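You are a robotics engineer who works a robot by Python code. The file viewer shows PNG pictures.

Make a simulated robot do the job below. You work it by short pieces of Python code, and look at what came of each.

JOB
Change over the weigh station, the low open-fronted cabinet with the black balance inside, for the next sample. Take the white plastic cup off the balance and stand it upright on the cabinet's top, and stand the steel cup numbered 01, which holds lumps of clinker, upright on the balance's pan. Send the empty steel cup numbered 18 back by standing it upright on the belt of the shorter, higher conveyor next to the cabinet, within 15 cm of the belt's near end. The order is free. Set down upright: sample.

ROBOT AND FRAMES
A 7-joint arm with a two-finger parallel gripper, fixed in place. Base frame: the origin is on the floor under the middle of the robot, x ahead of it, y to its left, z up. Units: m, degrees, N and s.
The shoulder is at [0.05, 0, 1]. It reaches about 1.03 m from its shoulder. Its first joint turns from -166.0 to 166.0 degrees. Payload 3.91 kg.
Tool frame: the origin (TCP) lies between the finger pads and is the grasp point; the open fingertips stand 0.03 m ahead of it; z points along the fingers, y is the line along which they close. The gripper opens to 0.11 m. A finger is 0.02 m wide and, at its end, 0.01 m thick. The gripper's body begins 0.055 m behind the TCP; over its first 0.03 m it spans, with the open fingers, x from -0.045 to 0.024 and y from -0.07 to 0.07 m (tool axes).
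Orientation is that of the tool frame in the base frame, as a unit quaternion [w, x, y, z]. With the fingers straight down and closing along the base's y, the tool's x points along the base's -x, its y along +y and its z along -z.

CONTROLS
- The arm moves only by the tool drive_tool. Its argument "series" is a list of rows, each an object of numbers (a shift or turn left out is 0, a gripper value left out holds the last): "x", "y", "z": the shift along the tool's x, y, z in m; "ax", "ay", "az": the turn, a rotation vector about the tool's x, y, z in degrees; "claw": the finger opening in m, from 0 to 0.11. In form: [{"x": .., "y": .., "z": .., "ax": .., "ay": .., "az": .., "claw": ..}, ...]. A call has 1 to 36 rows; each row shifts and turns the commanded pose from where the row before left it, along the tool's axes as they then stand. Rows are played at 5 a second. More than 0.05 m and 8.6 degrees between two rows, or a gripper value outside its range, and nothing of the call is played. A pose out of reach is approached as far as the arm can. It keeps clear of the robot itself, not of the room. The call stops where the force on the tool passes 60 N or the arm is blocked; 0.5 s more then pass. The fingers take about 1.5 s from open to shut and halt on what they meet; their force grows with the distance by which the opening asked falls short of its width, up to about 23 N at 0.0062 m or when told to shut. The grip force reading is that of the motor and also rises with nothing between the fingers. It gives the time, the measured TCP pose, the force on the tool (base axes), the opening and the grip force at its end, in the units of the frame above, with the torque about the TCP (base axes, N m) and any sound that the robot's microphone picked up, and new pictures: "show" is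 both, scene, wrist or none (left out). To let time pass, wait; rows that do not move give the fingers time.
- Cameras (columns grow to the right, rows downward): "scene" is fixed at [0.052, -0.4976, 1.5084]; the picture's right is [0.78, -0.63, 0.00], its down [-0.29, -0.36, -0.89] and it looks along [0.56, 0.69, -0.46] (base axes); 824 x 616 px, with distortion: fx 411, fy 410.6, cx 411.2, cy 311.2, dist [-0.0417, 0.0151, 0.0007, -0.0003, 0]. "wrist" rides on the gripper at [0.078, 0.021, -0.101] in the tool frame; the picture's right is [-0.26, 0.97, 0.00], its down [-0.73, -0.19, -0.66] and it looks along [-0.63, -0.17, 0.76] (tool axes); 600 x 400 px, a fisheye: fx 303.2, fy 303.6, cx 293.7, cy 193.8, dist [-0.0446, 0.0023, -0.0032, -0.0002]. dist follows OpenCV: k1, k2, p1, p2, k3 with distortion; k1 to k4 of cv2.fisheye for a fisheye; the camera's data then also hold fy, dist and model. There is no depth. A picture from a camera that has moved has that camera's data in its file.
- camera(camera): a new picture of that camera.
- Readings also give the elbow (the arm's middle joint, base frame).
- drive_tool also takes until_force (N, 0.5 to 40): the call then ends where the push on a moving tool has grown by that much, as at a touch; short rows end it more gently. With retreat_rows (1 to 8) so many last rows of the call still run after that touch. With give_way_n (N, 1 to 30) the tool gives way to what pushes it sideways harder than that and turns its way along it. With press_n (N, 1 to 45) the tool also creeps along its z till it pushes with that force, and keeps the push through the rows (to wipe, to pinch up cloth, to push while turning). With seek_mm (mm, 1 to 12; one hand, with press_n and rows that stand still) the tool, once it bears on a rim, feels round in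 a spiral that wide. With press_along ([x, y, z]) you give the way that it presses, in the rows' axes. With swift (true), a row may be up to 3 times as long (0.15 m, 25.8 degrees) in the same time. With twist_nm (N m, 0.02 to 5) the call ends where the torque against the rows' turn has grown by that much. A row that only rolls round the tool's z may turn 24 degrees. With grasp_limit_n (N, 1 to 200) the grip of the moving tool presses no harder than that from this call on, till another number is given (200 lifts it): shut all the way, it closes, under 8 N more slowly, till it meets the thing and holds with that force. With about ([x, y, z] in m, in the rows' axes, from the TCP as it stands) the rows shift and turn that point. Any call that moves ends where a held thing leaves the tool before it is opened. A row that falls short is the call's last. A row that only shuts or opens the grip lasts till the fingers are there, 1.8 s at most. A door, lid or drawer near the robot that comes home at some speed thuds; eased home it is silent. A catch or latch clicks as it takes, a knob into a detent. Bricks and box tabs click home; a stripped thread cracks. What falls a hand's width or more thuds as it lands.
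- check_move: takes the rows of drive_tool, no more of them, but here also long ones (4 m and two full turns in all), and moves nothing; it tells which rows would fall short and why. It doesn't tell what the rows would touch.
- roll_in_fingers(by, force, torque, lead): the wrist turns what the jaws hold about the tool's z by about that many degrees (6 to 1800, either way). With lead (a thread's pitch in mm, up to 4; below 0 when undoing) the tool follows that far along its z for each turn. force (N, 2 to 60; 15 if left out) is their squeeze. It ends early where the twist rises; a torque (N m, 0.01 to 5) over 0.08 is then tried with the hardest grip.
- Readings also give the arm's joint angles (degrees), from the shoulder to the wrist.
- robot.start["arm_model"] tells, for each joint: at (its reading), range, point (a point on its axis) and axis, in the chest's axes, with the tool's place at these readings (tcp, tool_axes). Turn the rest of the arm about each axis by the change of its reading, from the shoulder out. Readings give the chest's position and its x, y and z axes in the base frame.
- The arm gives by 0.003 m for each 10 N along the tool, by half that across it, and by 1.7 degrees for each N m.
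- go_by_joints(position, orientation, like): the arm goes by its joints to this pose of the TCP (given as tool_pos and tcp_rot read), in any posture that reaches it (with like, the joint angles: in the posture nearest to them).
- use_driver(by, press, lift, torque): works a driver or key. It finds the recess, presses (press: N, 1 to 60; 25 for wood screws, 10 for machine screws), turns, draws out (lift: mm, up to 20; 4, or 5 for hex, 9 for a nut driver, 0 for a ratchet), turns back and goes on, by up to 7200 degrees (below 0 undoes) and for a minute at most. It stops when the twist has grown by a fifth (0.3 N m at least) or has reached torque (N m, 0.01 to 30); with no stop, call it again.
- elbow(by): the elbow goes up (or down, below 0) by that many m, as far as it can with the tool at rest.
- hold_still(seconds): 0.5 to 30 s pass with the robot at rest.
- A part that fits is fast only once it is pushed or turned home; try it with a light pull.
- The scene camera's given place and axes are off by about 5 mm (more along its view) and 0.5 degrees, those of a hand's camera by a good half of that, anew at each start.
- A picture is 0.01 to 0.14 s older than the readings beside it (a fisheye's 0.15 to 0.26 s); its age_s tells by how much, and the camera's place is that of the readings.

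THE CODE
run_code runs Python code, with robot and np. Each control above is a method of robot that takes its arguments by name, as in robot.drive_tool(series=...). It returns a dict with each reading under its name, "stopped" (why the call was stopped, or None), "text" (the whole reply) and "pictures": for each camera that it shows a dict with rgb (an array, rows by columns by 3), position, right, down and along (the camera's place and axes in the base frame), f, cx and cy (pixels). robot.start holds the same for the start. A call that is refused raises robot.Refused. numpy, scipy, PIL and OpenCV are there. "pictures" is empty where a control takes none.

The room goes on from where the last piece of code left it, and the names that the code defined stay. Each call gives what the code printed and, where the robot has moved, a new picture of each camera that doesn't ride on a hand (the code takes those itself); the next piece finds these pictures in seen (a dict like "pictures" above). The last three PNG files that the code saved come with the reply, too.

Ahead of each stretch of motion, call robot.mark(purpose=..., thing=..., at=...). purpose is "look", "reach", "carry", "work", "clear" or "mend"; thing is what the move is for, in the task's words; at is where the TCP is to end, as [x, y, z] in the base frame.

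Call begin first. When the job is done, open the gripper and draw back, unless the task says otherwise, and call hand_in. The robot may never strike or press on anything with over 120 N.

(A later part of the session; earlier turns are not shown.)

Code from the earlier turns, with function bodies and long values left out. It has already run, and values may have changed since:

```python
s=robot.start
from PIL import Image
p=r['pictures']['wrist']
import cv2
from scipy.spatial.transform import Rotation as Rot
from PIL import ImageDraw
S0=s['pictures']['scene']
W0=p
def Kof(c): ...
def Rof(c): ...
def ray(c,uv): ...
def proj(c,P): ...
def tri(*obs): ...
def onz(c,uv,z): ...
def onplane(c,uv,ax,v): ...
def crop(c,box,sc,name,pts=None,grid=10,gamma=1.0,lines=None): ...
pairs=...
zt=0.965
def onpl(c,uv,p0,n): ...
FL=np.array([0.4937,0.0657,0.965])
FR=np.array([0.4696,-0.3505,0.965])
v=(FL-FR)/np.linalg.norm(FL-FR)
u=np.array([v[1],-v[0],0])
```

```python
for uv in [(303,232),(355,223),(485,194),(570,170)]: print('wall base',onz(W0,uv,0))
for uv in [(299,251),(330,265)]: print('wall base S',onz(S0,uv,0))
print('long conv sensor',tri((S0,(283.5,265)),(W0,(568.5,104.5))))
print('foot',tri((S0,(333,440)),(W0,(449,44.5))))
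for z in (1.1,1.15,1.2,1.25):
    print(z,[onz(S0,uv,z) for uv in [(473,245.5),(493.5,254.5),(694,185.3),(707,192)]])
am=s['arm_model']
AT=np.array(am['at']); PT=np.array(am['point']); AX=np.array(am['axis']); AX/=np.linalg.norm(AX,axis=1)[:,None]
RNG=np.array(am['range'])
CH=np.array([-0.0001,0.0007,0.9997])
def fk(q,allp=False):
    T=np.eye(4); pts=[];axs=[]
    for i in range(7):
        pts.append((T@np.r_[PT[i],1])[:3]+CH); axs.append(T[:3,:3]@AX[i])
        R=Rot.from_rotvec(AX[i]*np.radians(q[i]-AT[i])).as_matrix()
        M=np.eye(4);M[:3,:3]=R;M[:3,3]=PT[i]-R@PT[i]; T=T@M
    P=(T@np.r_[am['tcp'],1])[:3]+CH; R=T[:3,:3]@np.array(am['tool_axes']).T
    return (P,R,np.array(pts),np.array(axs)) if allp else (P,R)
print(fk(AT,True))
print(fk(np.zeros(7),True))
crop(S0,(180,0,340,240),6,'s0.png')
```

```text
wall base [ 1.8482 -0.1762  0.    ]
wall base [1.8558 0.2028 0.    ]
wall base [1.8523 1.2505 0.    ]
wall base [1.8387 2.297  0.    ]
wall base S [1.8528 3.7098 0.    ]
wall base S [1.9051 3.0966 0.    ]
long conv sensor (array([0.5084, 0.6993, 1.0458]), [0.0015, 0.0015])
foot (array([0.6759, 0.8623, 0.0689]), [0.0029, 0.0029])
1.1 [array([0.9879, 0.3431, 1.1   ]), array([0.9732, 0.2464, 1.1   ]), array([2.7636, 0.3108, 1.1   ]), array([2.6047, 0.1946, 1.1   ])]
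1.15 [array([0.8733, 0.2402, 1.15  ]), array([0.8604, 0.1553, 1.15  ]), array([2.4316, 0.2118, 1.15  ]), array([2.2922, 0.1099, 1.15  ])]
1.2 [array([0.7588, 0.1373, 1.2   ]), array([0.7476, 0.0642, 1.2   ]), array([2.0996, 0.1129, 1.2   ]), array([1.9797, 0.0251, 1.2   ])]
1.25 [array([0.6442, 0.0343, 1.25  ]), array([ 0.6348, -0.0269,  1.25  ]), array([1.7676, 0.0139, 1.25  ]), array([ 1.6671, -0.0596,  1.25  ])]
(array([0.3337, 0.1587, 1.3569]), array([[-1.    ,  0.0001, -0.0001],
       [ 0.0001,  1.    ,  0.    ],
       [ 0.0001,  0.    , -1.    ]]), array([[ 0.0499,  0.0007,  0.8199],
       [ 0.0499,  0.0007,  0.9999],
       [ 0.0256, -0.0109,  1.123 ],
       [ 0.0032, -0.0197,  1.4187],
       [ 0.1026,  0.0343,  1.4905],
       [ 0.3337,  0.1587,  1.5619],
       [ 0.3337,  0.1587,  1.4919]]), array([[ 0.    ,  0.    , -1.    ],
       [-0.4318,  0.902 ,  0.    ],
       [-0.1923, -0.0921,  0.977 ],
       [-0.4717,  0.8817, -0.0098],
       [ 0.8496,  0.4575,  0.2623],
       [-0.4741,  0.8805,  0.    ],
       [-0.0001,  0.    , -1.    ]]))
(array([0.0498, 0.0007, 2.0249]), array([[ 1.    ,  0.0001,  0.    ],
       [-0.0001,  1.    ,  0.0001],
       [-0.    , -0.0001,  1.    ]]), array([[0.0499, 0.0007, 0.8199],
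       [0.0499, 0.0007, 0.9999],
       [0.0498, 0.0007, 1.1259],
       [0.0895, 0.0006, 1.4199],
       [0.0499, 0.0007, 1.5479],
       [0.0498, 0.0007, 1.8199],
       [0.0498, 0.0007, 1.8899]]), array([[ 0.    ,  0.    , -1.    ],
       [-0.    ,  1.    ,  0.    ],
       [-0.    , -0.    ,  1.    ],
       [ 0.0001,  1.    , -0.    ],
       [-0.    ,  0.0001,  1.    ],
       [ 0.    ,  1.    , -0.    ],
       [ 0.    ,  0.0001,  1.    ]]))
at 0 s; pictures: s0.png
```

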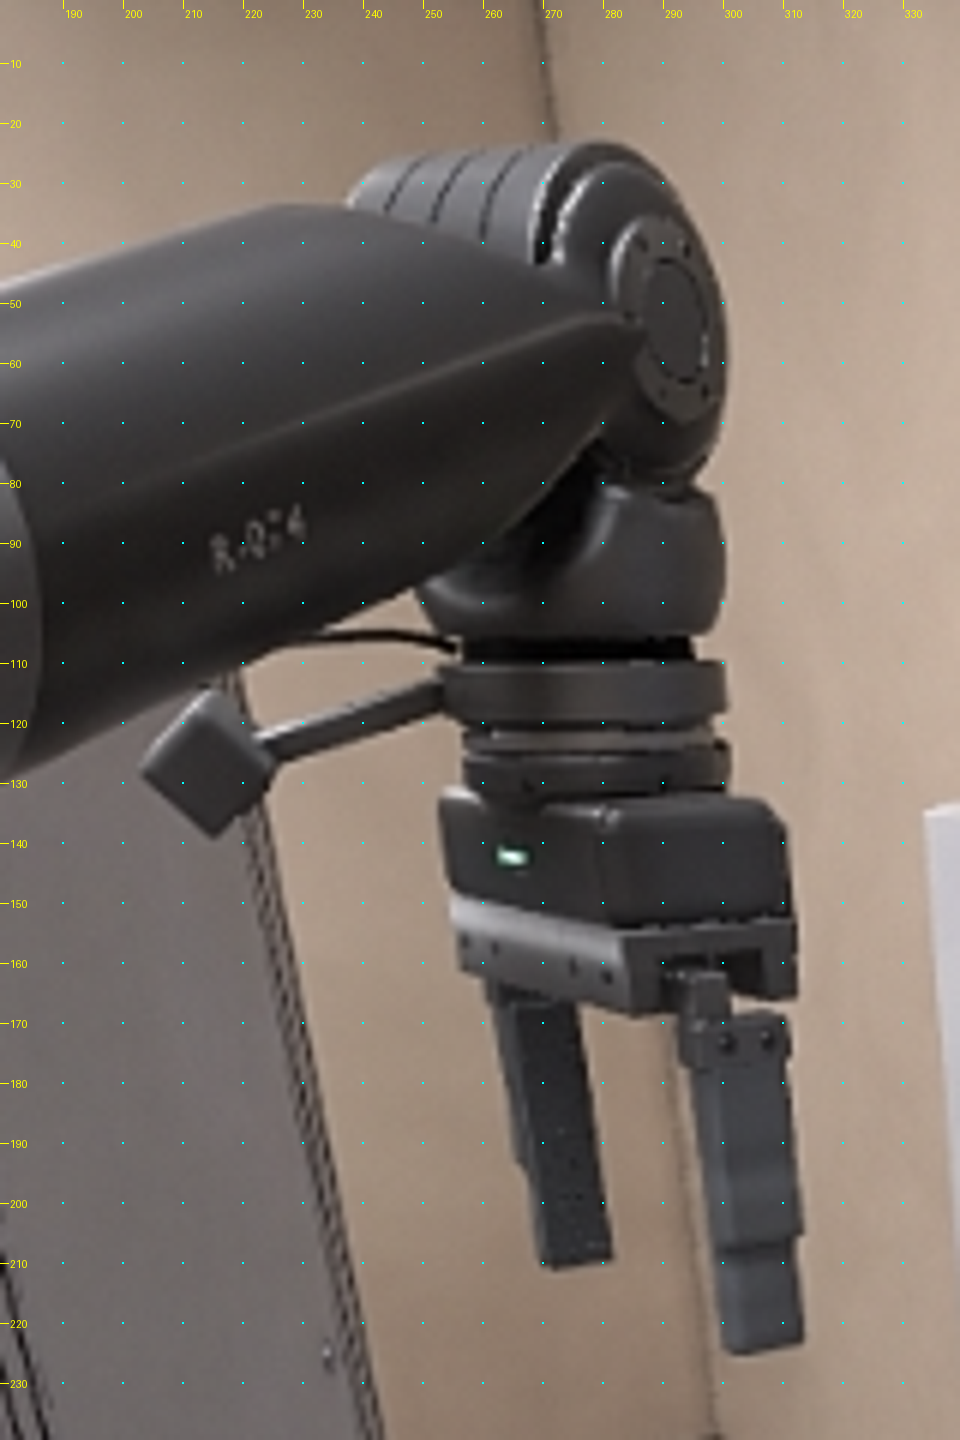

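```python
from scipy.optimize import least_squares
print('big cabinet corner',onz(W0,(129,95),0),onz(W0,(163,83),0))
def circ(cx,cy,z,r,n=60): 
    t=np.linspace(0,2*np.pi,n); return np.c_[cx+r*np.cos(t),cy+r*np.sin(t),np.full(n,z)]
def fitcirc(P):
    f=lambda x:np.hypot(P[:,0]-x[0],P[:,1]-x[1])-x[2]
    r=least_squares(f,[*P[:,:2].mean(0),0.03]); return r.x,np.abs(r.fun).max()
zs=0.507
P=np.array([onz(S0,uv,zs) for uv in [(497,548),(505,557),(513,561.5),(521,563),(529,561.5),(535,558.5)]]+[onz(W0,uv,zs) for uv in [(231,107.5),(240,110),(246,115.5),(222,109)]])
print(P,fitcirc(P))
for z in (0.58,0.6,0.62):
    P=np.array([onz(S0,uv,z) for uv in [(501,509),(503,517),(509,524.5),(517,529.5),(525,531),(533,530.5),(539,528.5),(503,503)]])
    print(z,'pan',fitcirc(P))
    P=np.array([onz(S0,uv,z) for uv in [(509.5,512),(513,518),(519,522.5),(525,523.7),(532,522)]])
    print(z,'cup',fitcirc(P))
def Rtool(pitch,yaw=0):
    # pitch below horizontal, camera underneath
    p_,y_=np.radians([pitch,yaw])
    z=np.array([np.cos(p_)*np.cos(y_),np.cos(p_)*np.sin(y_),-np.sin(p_)]); y=np.array([-np.sin(y_),np.cos(y_),0]); x=np.cross(y,z)
    return np.c_[x,y,z]
def swivel(q):
    P,R,pts,ax=fk(q,True); S=pts[1];E=pts[3];W=pts[5]
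    n=(W-S)/np.linalg.norm(W-S); up=np.array([0,0,1.])-n*n[2]; up/=np.linalg.norm(up); rt=np.cross(n,up)
    e=E-S; return np.degrees(np.arctan2(e@rt,e@up))
def ik(P,R,sw,q0):
    def f(q):
        p_,r_=fk(q); return np.r_[(p_-P)*100,Rot.from_matrix(r_@R.T).as_rotvec()*30,(swivel(q)-sw)*0.1]
    r=least_squares(f,q0); return r.x,r.cost
q=AT.copy()
for name,P,pt,sw in [('look',(0.47,0.02,1.24),50,45),('g18',(0.6235,0.008,1.02),40,55),('belt',(0.73,0.03,1.27),40,55),('back',(0.5,0,1.27),40,60),('front',(0.36,-0.15,1.0),35,75),('front2',(0.42,-0.15,0.76),30,85),('in',(0.68,-0.16,0.68),30,85),('top',(0.58,-0.08,1.03),30,75),('g01',(0.513,-0.212,1.02),30,75)]:
    q,c=ik(np.array(P),Rtool(pt),sw,q); pts=fk(q,True)[2]; print(name,q.round(0),round(c,4),pts[3],pts[5])
crop(S0,(180,90,340,240),8,'s0.png',pts=[W0['position']]+[np.array([0.3333+a,0.1572+b,1.327]) for a in(-.01,.01) for b in (-.065,-.055,.055,.065)])
```

```text
big cabinet corner [ 0.5232 -0.8591  0.    ] [ 0.5424 -0.621   0.    ]
[[ 0.6215 -0.1416  0.507 ]
 [ 0.6189 -0.1696  0.507 ]
 [ 0.6251 -0.1895  0.507 ]
 [ 0.6372 -0.2044  0.507 ]
 [ 0.6554 -0.2147  0.507 ]
 [ 0.673  -0.2195  0.507 ]
 [ 0.615  -0.1421  0.507 ]
 [ 0.6338 -0.1149  0.507 ]
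 [ 0.6604 -0.1019  0.507 ]
 [ 0.6106 -0.1749  0.507 ]] (array([ 0.6742, -0.1593,  0.0593]), np.float64(0.006212366034913611))
0.58 pan (array([ 0.703 , -0.1463,  0.0531]), np.float64(0.0012800796370126127))
0.58 cup (array([ 0.704 , -0.1459,  0.0332]), np.float64(0.00037608560373432465))
0.6 pan (array([ 0.6889, -0.1539,  0.052 ]), np.float64(0.0012525035996914999))
0.6 cup (array([ 0.69  , -0.1535,  0.0325]), np.float64(0.00036798380261957725))
0.62 pan (array([ 0.6749, -0.1615,  0.0508]), np.float64(0.0012249275616916383))
0.62 cup (array([ 0.6759, -0.161 ,  0.0318]), np.float64(0.00035988200147186317))
look [-79. -38. -43. 118. -53.  63.  49.] 0.0 [ 0.031  -0.2348  1.3495] [0.3382 0.02   1.397 ]
g18 [-113.  -50.  -87.  126. -109.   49.   83.] 0.0 [ 0.2124 -0.2806  1.2691] [0.4664 0.008  1.1518]
belt [-128.  -41.  -85.   85.  -74.   59.   45.] 0.0 [ 0.2467 -0.1903  1.3205] [0.5729 0.03   1.4018]
back [-89. -46. -45. 117. -70.  66.  55.] 0.0 [ 0.0729 -0.2835  1.3108] [ 0.3429 -0.      1.4018]
front [ -50.  -69.  -64.  158. -101.   37.   55.] 0.0 [-0.169  -0.3204  1.1642] [ 0.1921 -0.15    1.1176]
front2 [ -70.  -95. -119.  151. -176.   47.   74.] 0.0 [-0.0579 -0.4036  0.9462] [ 0.2425 -0.15    0.8625]
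in [-106. -100. -113.  112. -172.   40.   81.] 0.0 [ 0.1948 -0.3852  0.9099] [ 0.5025 -0.16    0.7825]
top [ -97.  -69.  -77.  135. -124.   55.   76.] 0.0 [ 0.1357 -0.3793  1.1619] [ 0.4025 -0.08    1.1325]
g01 [ -73.  -69.  -78.  137. -115.   37.   58.] 0.0 [-0.0266 -0.383   1.1578] [ 0.3355 -0.212   1.1225]
at 0 s; pictures: s0.png
```

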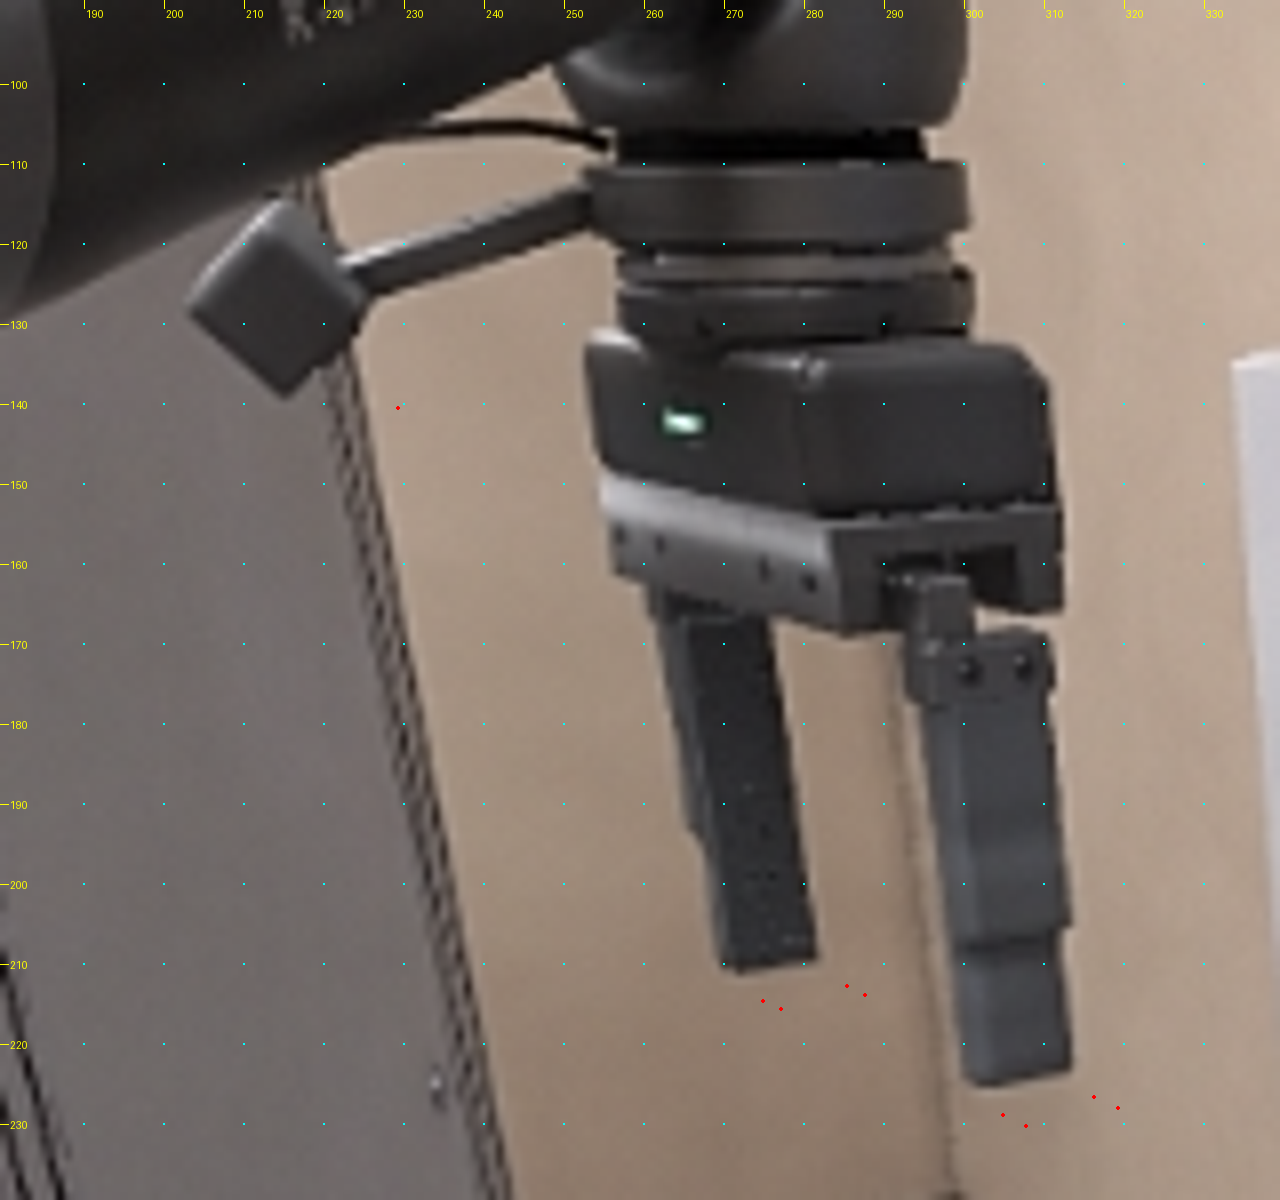

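```python
from scipy.interpolate import CubicSpline, PchipInterpolator
LAST=s; LOG=[]
def q2R(q): return Rot.from_quat([q[1],q[2],q[3],q[0]]).as_matrix()
def R2q(R):
    q=Rot.from_matrix(R).as_quat(); return [float(q[3]),float(q[0]),float(q[1]),float(q[2])]
def cur(): return np.array(LAST['tool_pos'],float), q2R(LAST['tcp_rot'])
def py(R):
    y=R[:,1]; yaw=np.degrees(np.arctan2(-y[0],y[1])); h=np.array([np.cos(np.radians(yaw)),np.sin(np.radians(yaw)),0])
    return np.degrees(np.arctan2(-R[2,2],R[:,2]@h)),yaw
def path(wps,speed=0.18,rspeed=32,start=None,nmin=3,n=None):
    """wps: (x,y,z,pitch,yaw); smooth curve through them, eased at both ends. Returns poses per row"""
    P0,R0=start if start is not None else cur()
    A=np.array([[*P0,*py(R0)]]+[list(w) for w in wps],float)
    seg=np.maximum(np.linalg.norm(np.diff(A[:,:3],axis=0),axis=1)/speed,np.linalg.norm(np.diff(A[:,3:],axis=0),axis=1)/rspeed)
    t=np.r_[0,np.cumsum(seg)]
    sp=PchipInterpolator(t,A) if len(A)>2 else (lambda x:A[0]+np.outer(np.atleast_1d(x)/t[-1],A[1]-A[0]))
    if n is None: n=max(nmin,int(np.ceil(t[-1]*5+2)))
    k=np.arange(n)+0.5; ramp=min(3.0,n/2); w=np.minimum(1,np.minimum(k,n-k)/ramp); w=np.sin(w*np.pi/2)
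    tt=np.cumsum(w)/w.sum()*t[-1]
    return [(a[:3].copy(),Rtool(a[3],a[4])) for a in sp(tt)]
def rows(poses,claw=None,start=None):
    P,R=start if start is not None else cur(); out=[]
    for i,(p_,r_) in enumerate(poses):
        d=R.T@(p_-P); a=Rot.from_matrix(R.T@r_).as_rotvec(degrees=True)
        row=dict(x=float(d[0]),y=float(d[1]),z=float(d[2]),ax=float(a[0]),ay=float(a[1]),az=float(a[2]))
        if claw is not None:
            c=claw[i] if hasattr(claw,'__len__') else claw
            if c is not None: row['claw']=float(c)
        assert np.linalg.norm(d)<=0.05 and np.linalg.norm(a)<=8.6,(i,d,a)
        out.append(row); P,R=p_,r_
    return out
def jac(q):
    P,R,pts,ax=fk(q,True); return np.r_[np.cross(ax,P-pts).T,ax.T],P,R
def sim(poses,q0):
    q=np.array(q0,float); out=[]
    P0,R0=fk(q)
    for p1,r1 in poses:
        rv=Rot.from_matrix(r1@R0.T).as_rotvec()
        for f in np.linspace(0.2,1,5):
            p_=P0+(p1-P0)*f; r_=Rot.from_rotvec(rv*f).as_matrix()@R0
            for it in range(4):
                J,P,R=jac(q); e=np.r_[p_-P,Rot.from_matrix(r_@R.T).as_rotvec()]
                q+=np.degrees(J.T@np.linalg.solve(J@J.T+1e-5*np.eye(6),e))
        out.append(q.copy()); P0,R0=p1,r1
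    return np.array(out)
def drive(rws,**kw):
    global LAST
    r=robot.drive_tool(series=rws,**kw); LAST=r; LOG.append(r); print(r['text']); return r
ps=path([(0.47,0.02,1.24,50,3)])
print(len(ps)); Q=sim(ps,AT); print(Q.round(0))
print(robot.check_move(series=rows(ps)))
ps2=path([(0.55,0.008,1.08,40,1),(0.6235,0.008,1.02,40,1),(0.58,0.01,1.1,40,1),(0.58,0.02,1.28,40,2),(0.73,0.03,1.28,40,2)],start=ps[-1])
print(sim(ps2,Q[-1]).round(0))
```

```text
9
[[-25. -13.   2.  88.  -0. 103.  27.]
 [-25. -15.   1.  92.  -2.  98.  25.]
 [-24. -16.  -1.  96.  -5.  90.  22.]
 [-23. -18.  -3. 101.  -6.  81.  19.]
 [-22. -20.  -5. 105.  -8.  72.  17.]
 [-22. -21.  -7. 110.  -9.  63.  14.]
 [-21. -22. -10. 114. -10.  53.  12.]
 [-21. -22. -12. 117. -11.  46.  10.]
 [-21. -22. -13. 118. -11.  44.   9.]]
{'stopped': None, 'text': 'every row is in reach', 'every row is in reach': '', 'pictures': {}}
[[-21. -22. -13. 120. -11.  41.  10.]
 [-20. -21. -13. 123. -12.  35.  11.]
 [-18. -19. -13. 128. -14.  26.  12.]
 [-17. -16. -13. 131. -15.  17.  14.]
 [-15. -11. -12. 132. -17.  10.  16.]
 [-12.  -6. -11. 133. -18.   4.  17.]
 [ -6.  -0.  -5. 131. -14.  -1.  14.]
 [ -5.   7.  -5. 128. -11.  -4.  11.]
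 [ -5.   9.  -5. 126. -11.  -5.  11.]
 [ -4.   5.  -3. 127. -12.  -2.  12.]
 [ 24.  -1.  25. 128.   9.   3.  -9.]
 [ 23.  -4.  23. 125.  12.   9. -12.]
 [ 24.  -7.  23. 121.  12.  16. -11.]
 [ 24.  -9.  23. 116.  12.  23. -10.]
 [ 25. -10.  23. 110.  11.  29. -10.]
 [ 25. -10.  23. 107.  11.  33.  -9.]
 [ 25. -10.  23. 106.  10.  33.  -8.]
 [ 26.  -7.  25. 104.   7.  33.  -6.]
 [ 26.  -2.  28.  99.   1.  33.  -1.]
 [ 24.   5.  29.  92.  -7.  34.   5.]
 [ 21.  11.  28.  86. -12.  35.   9.]
 [ 20.  13.  28.  83. -13.  36.  10.]]
at 0 s; pictures: scene
```

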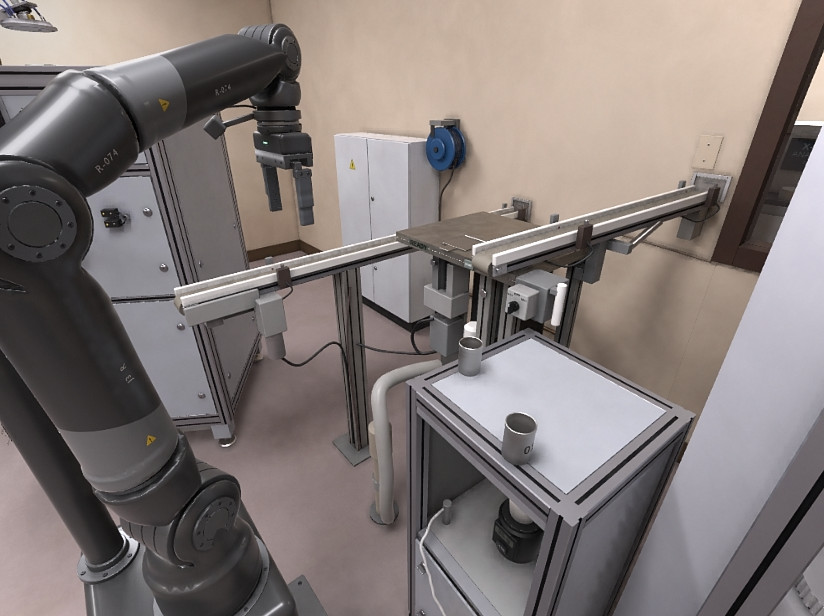

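```python
robot.mark(purpose='reach',thing='empty steel cup numbered 18',at=[0.62,0.008,1.022])
ps=path([(0.48,0.025,1.275,55,3)])
print(sim(ps,AT)[-1])
r=drive(rows(ps),show='both')
W1=robot.camera(camera='wrist')['pictures']['wrist']; S1=robot.camera(camera='scene')['pictures']['scene']; R1=r
Image.fromarray(W1['rgb']).resize((1500,1000),Image.LANCZOS).save('w0.png')
```

```text
[-20.7203 -17.9521 -12.5329 108.7053  -7.985   54.0578   7.2426]
clock: 2.1
tool_pos: [0.48, 0.0248, 1.2729]
tcp_rot: [0.299, -0.024, 0.954, 0.009]
contact_force: [0.3, -0.2, 0.5]
wrist_torque: [-0.01, 0.01, 0.0]
opening: 0.11
grip_force: 0.0
joint angles: [-19.7, -17.8, -12.0, 108.9, -7.3, 53.8, 6.6]
elbow: [-0.0346, -0.0413, 1.4143]
joints allow a turn about the tool's z of: [180.0, -230.0]
chest position: [-0.0001, 0.0007, 0.9997]
chest axes: [[1.0, -0.0002, 0.0], [0.0002, 1.0, 0.0], [0.0, 0.0, 1.0]]
at 2 s; pictures: scene, w0.png
```

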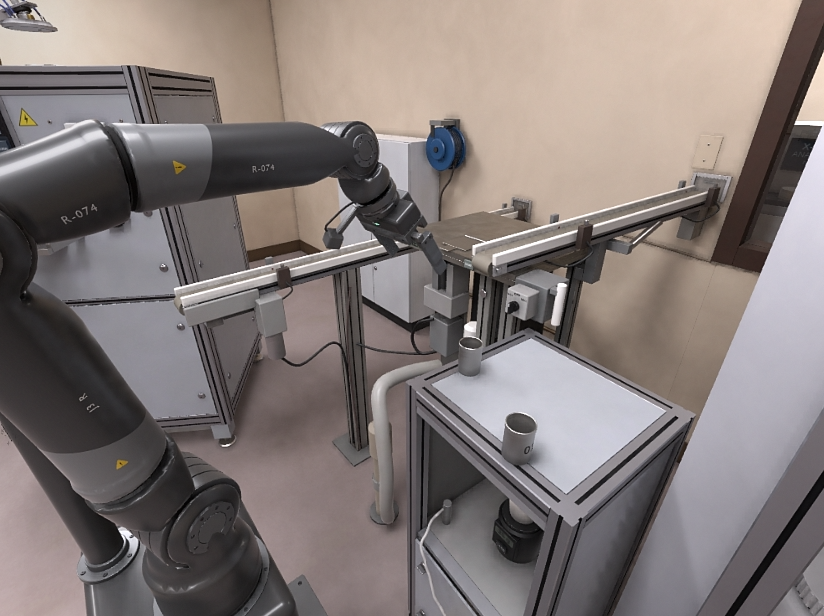

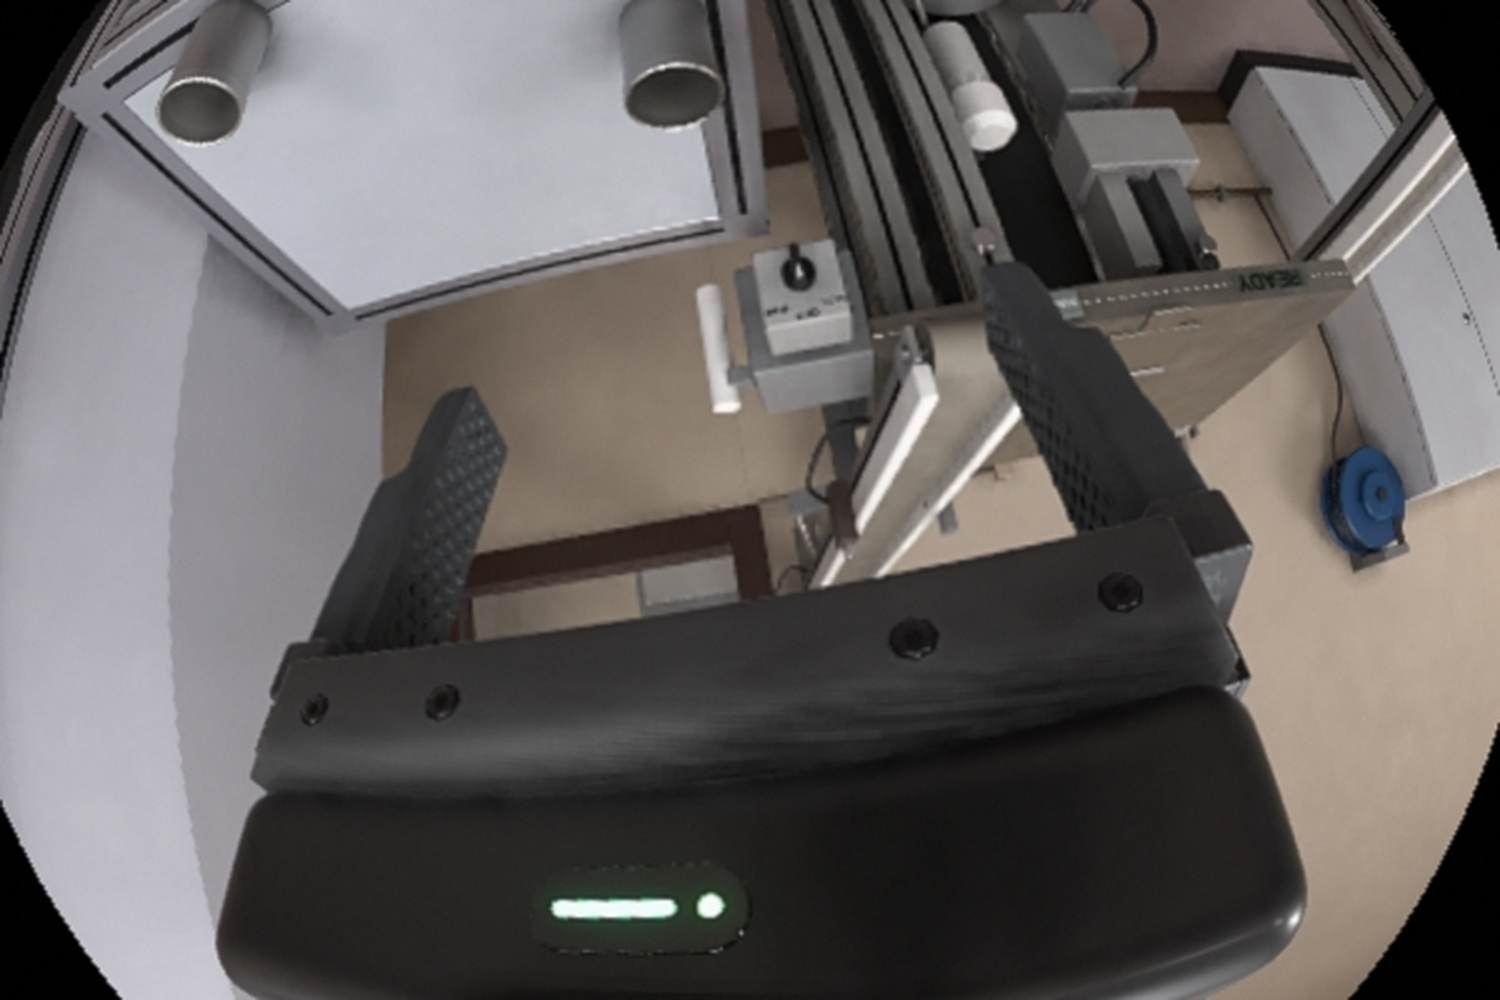

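```python
crop(W1,(270,80,450,250),8,'w0.png')
crop(W1,(10,0,320,150),5,'w1.png')
crop(S1,(380,190,600,330),7,'s0.png',pts=[cur()[0]+cur()[1]@np.array([a,b,0.03]) for a in(-.01,.01) for b in (-.065,-.055,.055,.065)])
```

```text
at 2 s; pictures: w0.png, w1.png, s0.png
```

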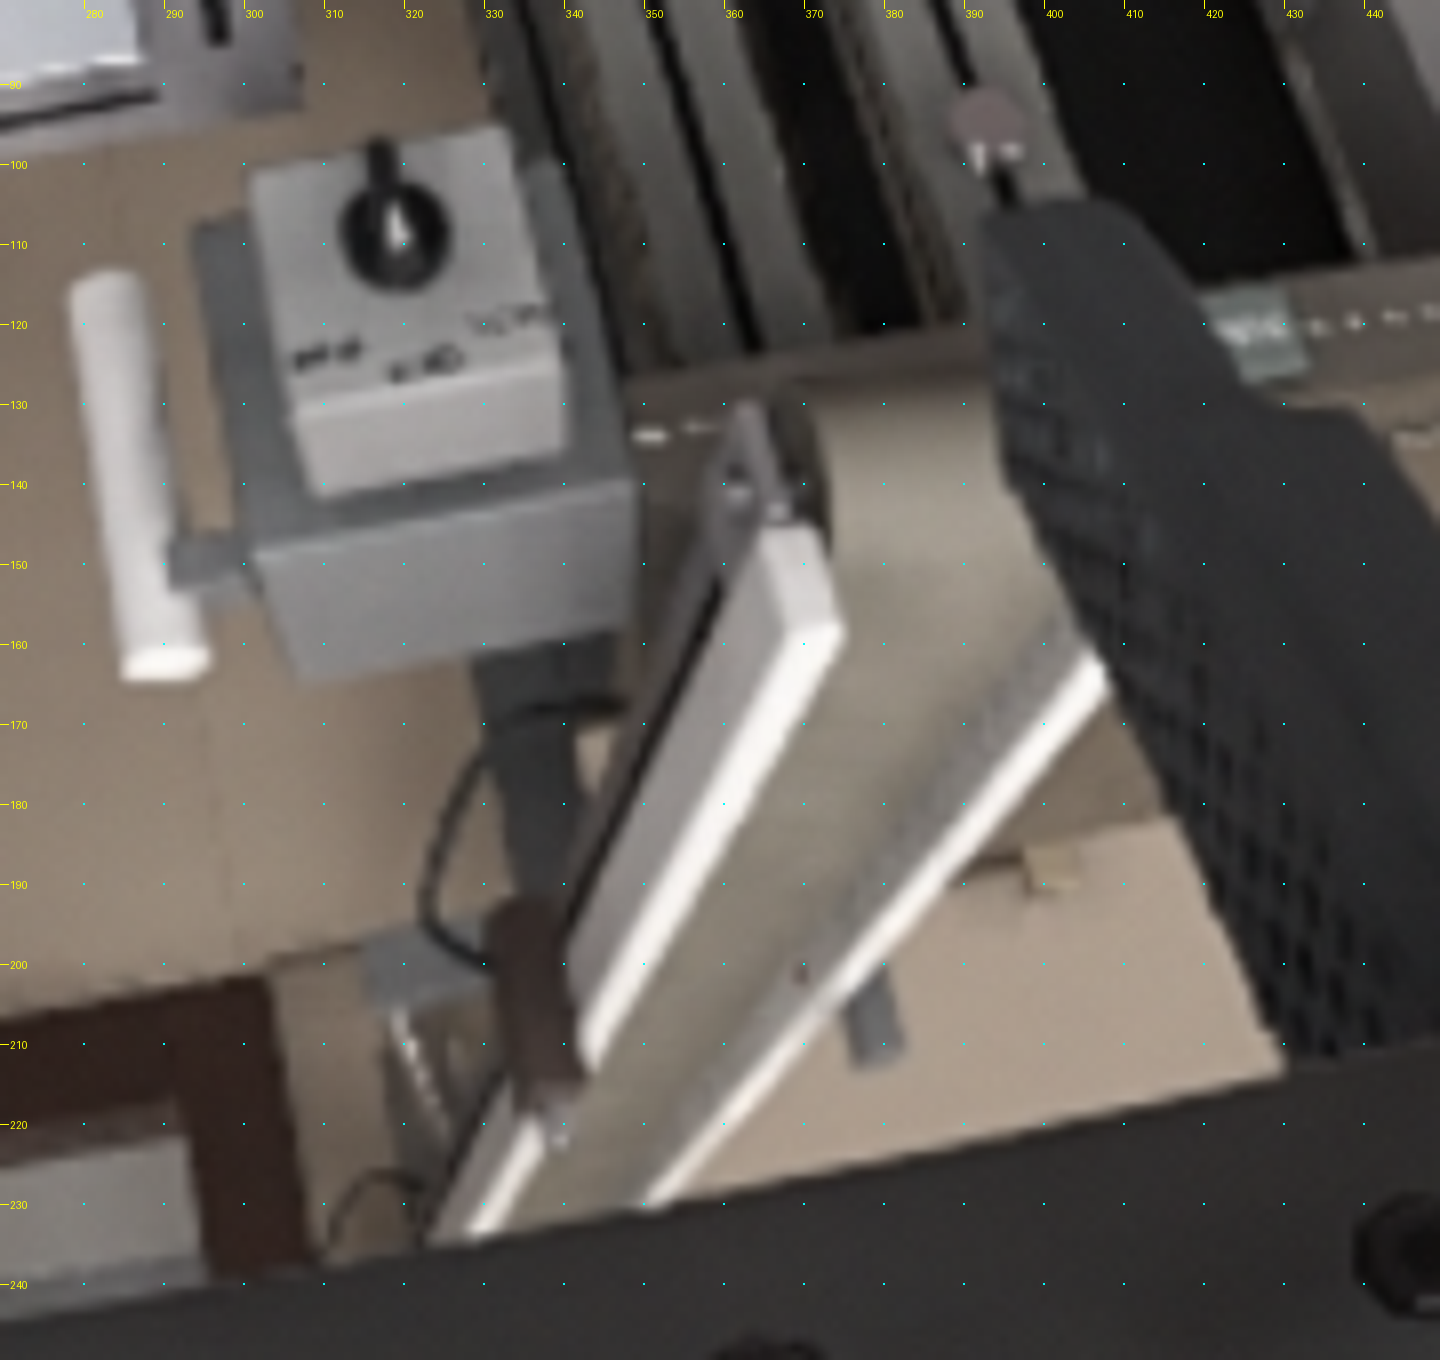

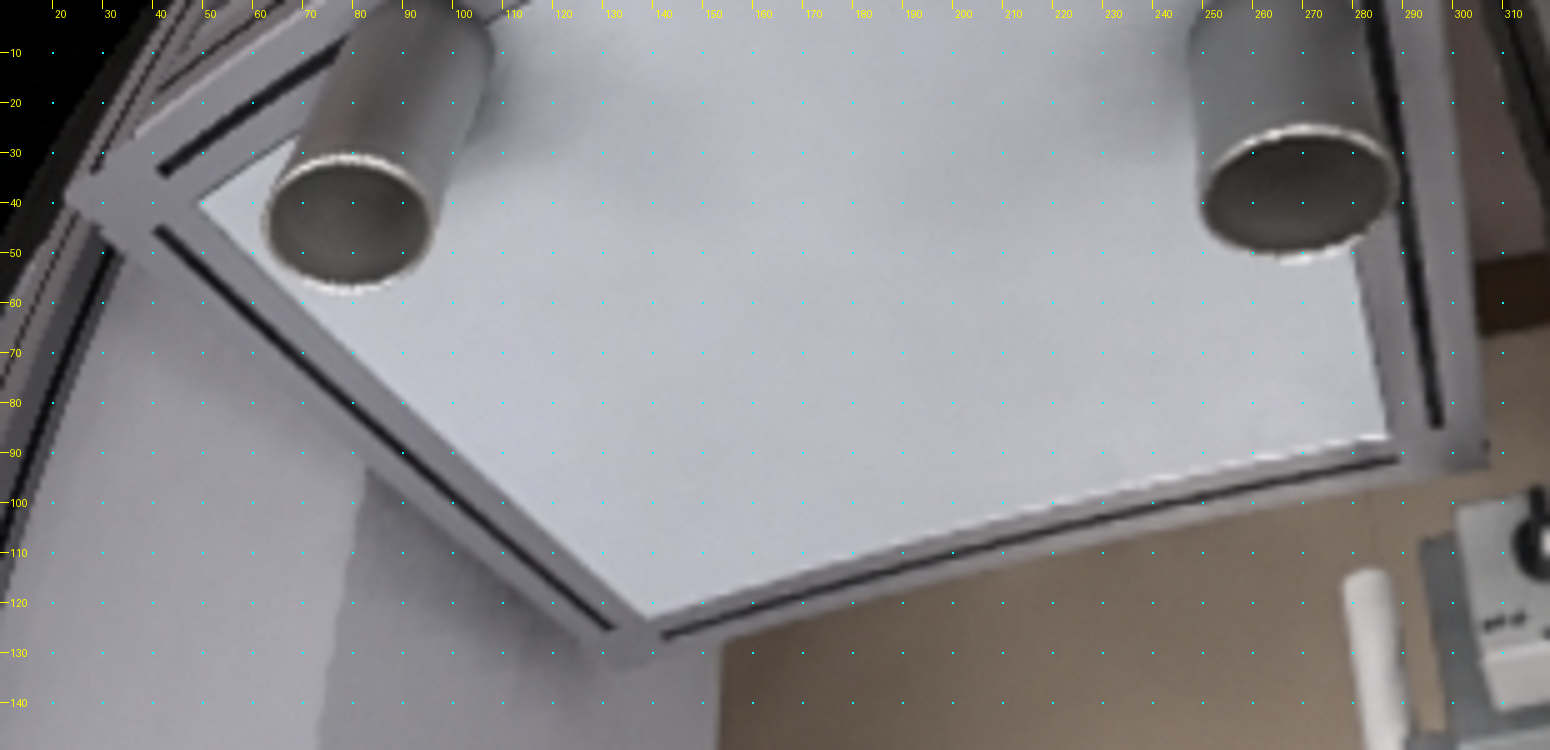

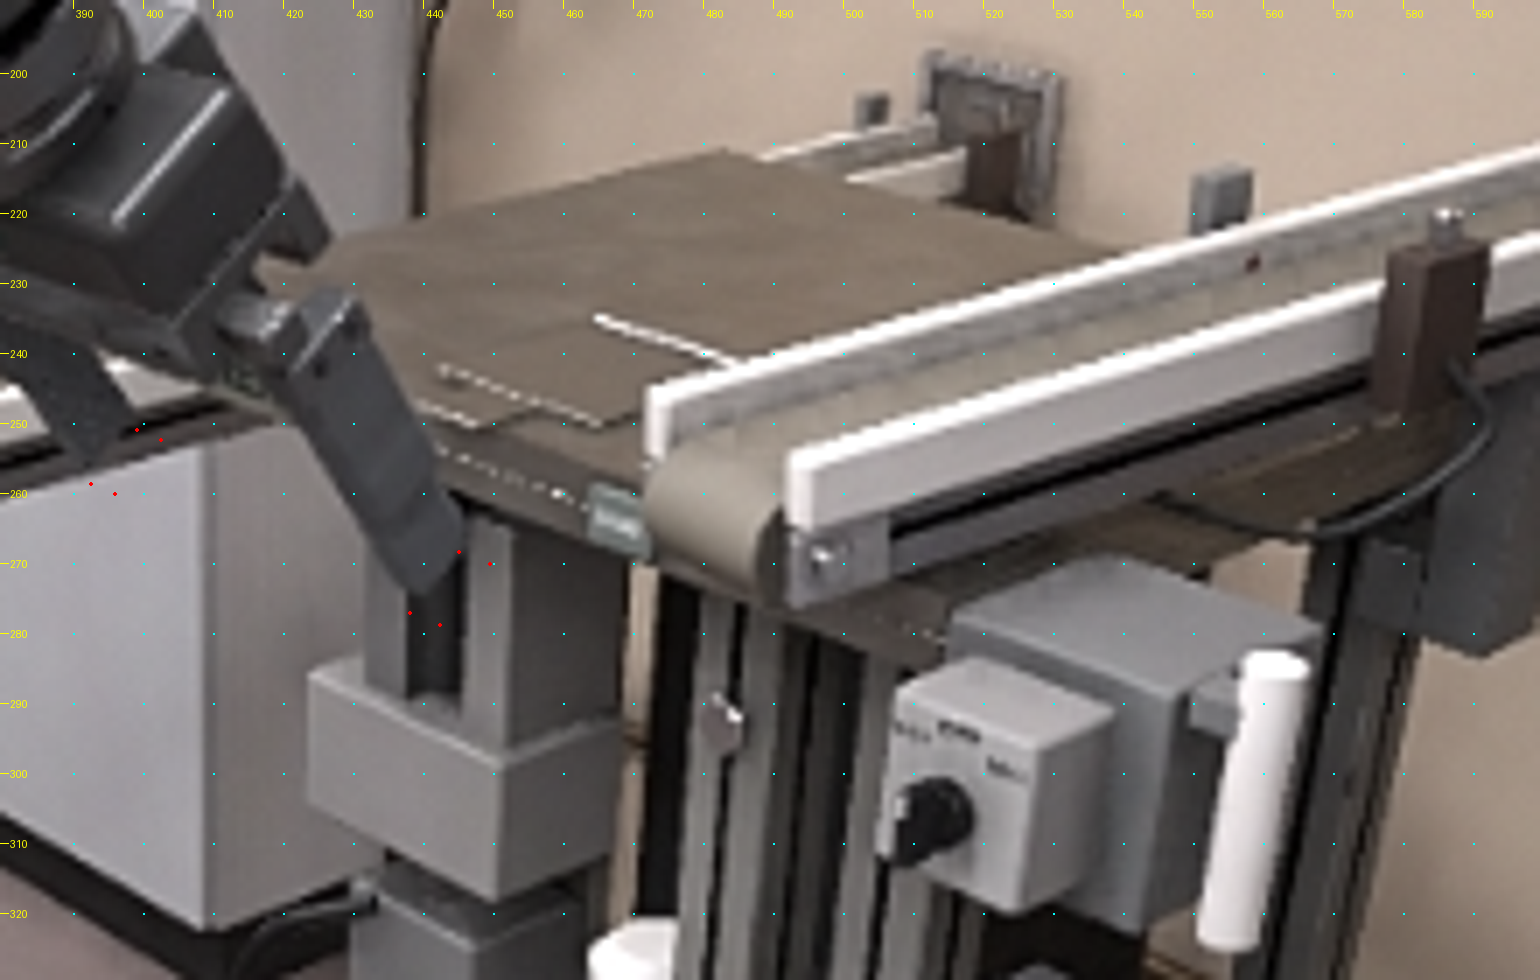

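```python
VIEWS={'S':S0,'W0':W0,'W1':W1}
OBS={k:{'S':a,'W0':b} for k,(a,b) in pairs.items() if k not in('shelf edge L','lock2')}
OBS['panel FR']['W1']=(49,40); OBS['slot front R']['W1']=(41.5,34.3); OBS['slot right F']['W1']=(40.5,45); OBS['outer FR']['W1']=(21.5,38.5)
OBS['cupA rim']['W1']=(269.3,38); OBS['cup01 rim']['W1']=(79,44.2)
OBS['panel BL']={'S':(530.8,337.7),'W1':(287.3,87.5)}
OBS['panel BR']={'S':(666,410.5),'W1':(139,123)}
OBS['slot left B']={'S':(524.5,334.5),'W1':(297,85.3)}
OBS['slot back L']={'S':(534.5,335),'W1':(289,91.3)}
OBS['railR top out']={'S':(495.3,255.3),'W1':(367.7,158.7)}
OBS['railR top in']={'S':(492,254.3),'W1':(375,157.7)}
OBS['railR bot out']={'S':(495.3,265.3),'W1':(364.3,146.3)}
OBS['red dot']={'S':(558.5,227),'W1':(369.7,201.2)}
OBS['sensor top']={'S':(586,220.3),'W1':(339.5,222)}
OBS['bolt']={'S':(497,268.7),'W1':(361.7,140.5)}
OBS['sw TR']={'S':(527.5,296.5),'W1':(305.7,130.5)}
OBS['sw TL']={'S':(507.5,288.3),'W1':(339.7,125)}
OBS['sw BR']={'S':(524.5,320),'W1':(300.7,101.3)}
OBS['tube top']={'S':(561.7,284.5),'W1':(290,162.3)}
OBS['long sensor']={'S':(283.5,265),'W0':(568.5,104.5)}
T0=(np.array(s['tool_pos']),q2R(s['tcp_rot'])); T1=(np.array(R1['tool_pos']),q2R(R1['tcp_rot']))
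tp=lambda T,p_:T[0]+T[1]@np.array(p_)
KNOWN=[('S',tp(T0,(.01,-.065,.03)),(302,225)),('S',tp(T0,(-.01,-.065,.03)),(313.3,223.3)),('S',tp(T0,(.01,.055,.03)),(271.5,211)),('S',tp(T0,(-.01,.055,.03)),(281.7,209.5)),
('S',tp(T1,(.01,-.065,.03)),(439,274.5)),('S',tp(T1,(-.01,-.065,.03)),(446,265.5)),
('W0',tp(T0,(.01,-.055,.03)),(189.5,154.5)),('W0',tp(T0,(-.01,-.055,.03)),(202.5,179.5)),('W0',tp(T0,(.01,.055,.03)),(392,106))]
def corr(c,x):
    R=Rof(c); R2=R@Rot.from_rotvec(np.radians(x[3:6])).as_matrix(); d=dict(c)
    d.update(position=np.array(c['position'])+R@x[:3]*1e-3,right=R2[:,0],down=R2[:,1],along=R2[:,2]); return d
def BA(show=True):
    global XS,XW,PTS,C
    names=list(OBS); P0=np.array([tri(*[(VIEWS[v_],uv) for v_,uv in OBS[k].items()])[0] for k in names])
    def f(x):
        cs={k:corr(c,x[:6] if k[0]=='S' else x[6:12]) for k,c in VIEWS.items()}; P=x[12:].reshape(-1,3); r=[]
        for i,k in enumerate(names):
            for v_,uv in OBS[k].items(): r+=list((proj(cs[v_],P[i])[0]-uv)/0.6)
        for v_,p_,uv in KNOWN: r+=list((proj(cs[v_],p_)[0]-uv)/(1.0 if v_[0]=='S' else 2.0))
        return np.r_[r,x[:3]/[5,5,8],x[3:6]/0.5,x[6:9]/3,x[9:12]/0.3]
    r=least_squares(f,np.r_[np.zeros(12),P0.ravel()],loss='soft_l1',x_scale=np.r_[np.ones(3)*3,np.ones(3)*.3,np.ones(3)*3,np.ones(3)*.3,np.ones(P0.size)*.003])
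    XS,XW=r.x[:6],r.x[6:12]; PTS=dict(zip(names,r.x[12:].reshape(-1,3))); C={k:corr(c,XS if k[0]=='S' else XW) for k,c in VIEWS.items()}
    print('XS',XS,'XW',XW,'cost',r.cost)
    if show:
        for k in names: print(k,PTS[k],[round(float(np.linalg.norm(proj(C[v_],PTS[k])[0]-uv)),1) for v_,uv in OBS[k].items()])
        print([ (proj(C[v_],p_)[0]-uv).round(1) for v_,p_,uv in KNOWN])
BA()
```

```text
XS [ 4.1382  2.1737  8.5346 -0.3584  0.1933  0.1335] XW [ 1.2213  1.3117 -4.8528 -0.3401  0.1306 -0.0404] cost 11.17102854985573
panel FL [0.5381 0.0208 0.9588] [0.3, 0.3]
panel FR [ 0.514  -0.3178  0.9604] [0.1, 0.3, 0.2]
outer FL [0.5022 0.0643 0.9572] [0.2, 0.2]
outer FR [ 0.4716 -0.3543  0.961 ] [0.1, 0.4, 0.5]
slot front L [0.5162 0.0245 0.9604] [0.4, 0.4]
slot front R [ 0.494  -0.3192  0.9599] [0.1, 0.4, 0.1]
slot left F [0.5364 0.0424 0.9605] [0.0, 0.0]
slot right F [ 0.5094 -0.3369  0.9615] [0.1, 0.1, 0.2]
cupA rim [0.6342 0.0056 1.0322] [0.1, 0.5, 0.4]
cup01 rim [ 0.518  -0.2169  1.0309] [0.1, 0.8, 0.3]
lock1 [ 0.4816 -0.0219  0.4043] [0.2, 0.3]
panel BL [ 0.8574 -0.0013  0.9622] [0.4, 0.3]
panel BR [ 0.8339 -0.3391  0.9613] [0.1, 0.2]
slot left B [0.8578 0.0186 0.9619] [0.3, 0.2]
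slot back L [ 0.8732 -0.0005  0.9625] [0.0, 0.0]
railR top out [0.8269 0.1134 1.1543] [0.7, 0.4]
railR top in [0.83   0.1265 1.1535] [0.4, 0.2]
railR bot out [0.8306 0.1132 1.1294] [0.1, 0.1]
red dot [1.1442 0.1416 1.1642] [0.0, 0.0]
sensor top [1.126  0.0518 1.2065] [0.0, 0.0]
bolt [0.8374 0.1123 1.1162] [0.8, 0.4]
sw TR [0.8471 0.0193 1.0722] [0.1, 0.1]
sw TL [0.8489 0.0818 1.0727] [0.3, 0.2]
sw BR [0.8503 0.0201 1.0063] [0.2, 0.2]
tube top [ 0.9159 -0.0261  1.1007] [0.0, 0.0]
long sensor [0.537  0.7544 1.0098] [0.6, 0.4]
[array([-0. ,  0.3]), array([ 0.4, -0.3]), array([-0.3, -0.2]), array([ 0.3, -0.5]), array([-0.2, -0. ]), array([-0.,  0.]), array([ 0.3, -1.9]), array([1.7, 0.1]), array([-2.2,  0.2])]
at 2 s; pictures: none, as the robot has not moved
```

```python
def ridge(c,p0,p1,half=3,n=25):
    g=c['rgb'].astype(float).mean(2); from scipy.ndimage import map_coordinates
    p0=np.array(p0,float);p1=np.array(p1,float); d=(p1-p0)/np.linalg.norm(p1-p0); nn=np.array([-d[1],d[0]]); out=[]
    for t in np.linspace(0,1,n):
        c0=p0+(p1-p0)*t; o=np.linspace(-half,half,41); P=c0+np.outer(o,nn)
        v_=map_coordinates(g,[P[:,1],P[:,0]],order=1); w=np.clip(v_-(v_.max()-35),0,None); out.append(c0+nn*(w@o)/w.sum())
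    return np.array(out)
def plane(c,uvs):
    D=np.array([ray(c,uv)[1] for uv in uvs]); n=np.linalg.svd(D)[2][-1]; return n,c['position']@n,np.abs(D@n).max()
def line2(a,b):
    d=np.cross(a[0],b[0]); d/=np.linalg.norm(d); d*=np.sign(d[0])
    f=lambda x:np.r_[x,np.linalg.solve(np.array([a[0][1:],b[0][1:]]),[a[1]-a[0][0]*x,b[1]-b[0][0]*x])]
    return d,f
rs=np.r_[ridge(S0,(497,253.8),(574,231.3)),ridge(S0,(596,225),(704,192.7))]; rw=ridge(W1,(369.5,161),(345,207),half=5)
ls=np.r_[ridge(S0,(477,244.7),(545,225)),ridge(S0,(562,220.5),(690,186))]; lw=ridge(W1,(405,165),(353,227),half=4)
for nm,a,b in (('R',rs,rw),('L',ls,lw)):
    A=plane(C['S'],a);B=plane(C['W1'],b); d,f=line2(A,B); print(nm,A[2],B[2],d,'yaw',np.degrees(np.arctan2(d[1],d[0])),'slope',np.degrees(np.arcsin(d[2])),f(0.83),f(0.9),f(1.13),f(1.85))
print(onz(C['S'],(473,245.5),1.154),onz(C['S'],(493.6,254.6),1.154))
crop(S0,(460,225,540,285),16,'s0.png',gamma=1.3)
crop(W1,(350,120,420,200),16,'w0.png',gamma=1.3)
```

```text
R 0.00040414163439487735 0.00047115531378336145 [ 0.9821 -0.1735  0.0728] yaw -10.01944731172394 slope 4.177612692645648 [0.83   0.1209 1.1535] [0.9    0.1085 1.1587] [1.13   0.0679 1.1757] [ 1.85   -0.0593  1.2292]
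L 0.0006209431986908161 0.0012552161232806368 [ 0.9805 -0.1809  0.0767] yaw -10.455196395136586 slope 4.399807334047758 [0.83   0.2046 1.1522] [0.9    0.1917 1.1577] [1.13   0.1493 1.1757] [1.85   0.0164 1.232 ]
[0.8444 0.2041 1.154 ] [0.8323 0.1233 1.154 ]
at 2 s; pictures: s0.png, w0.png
```

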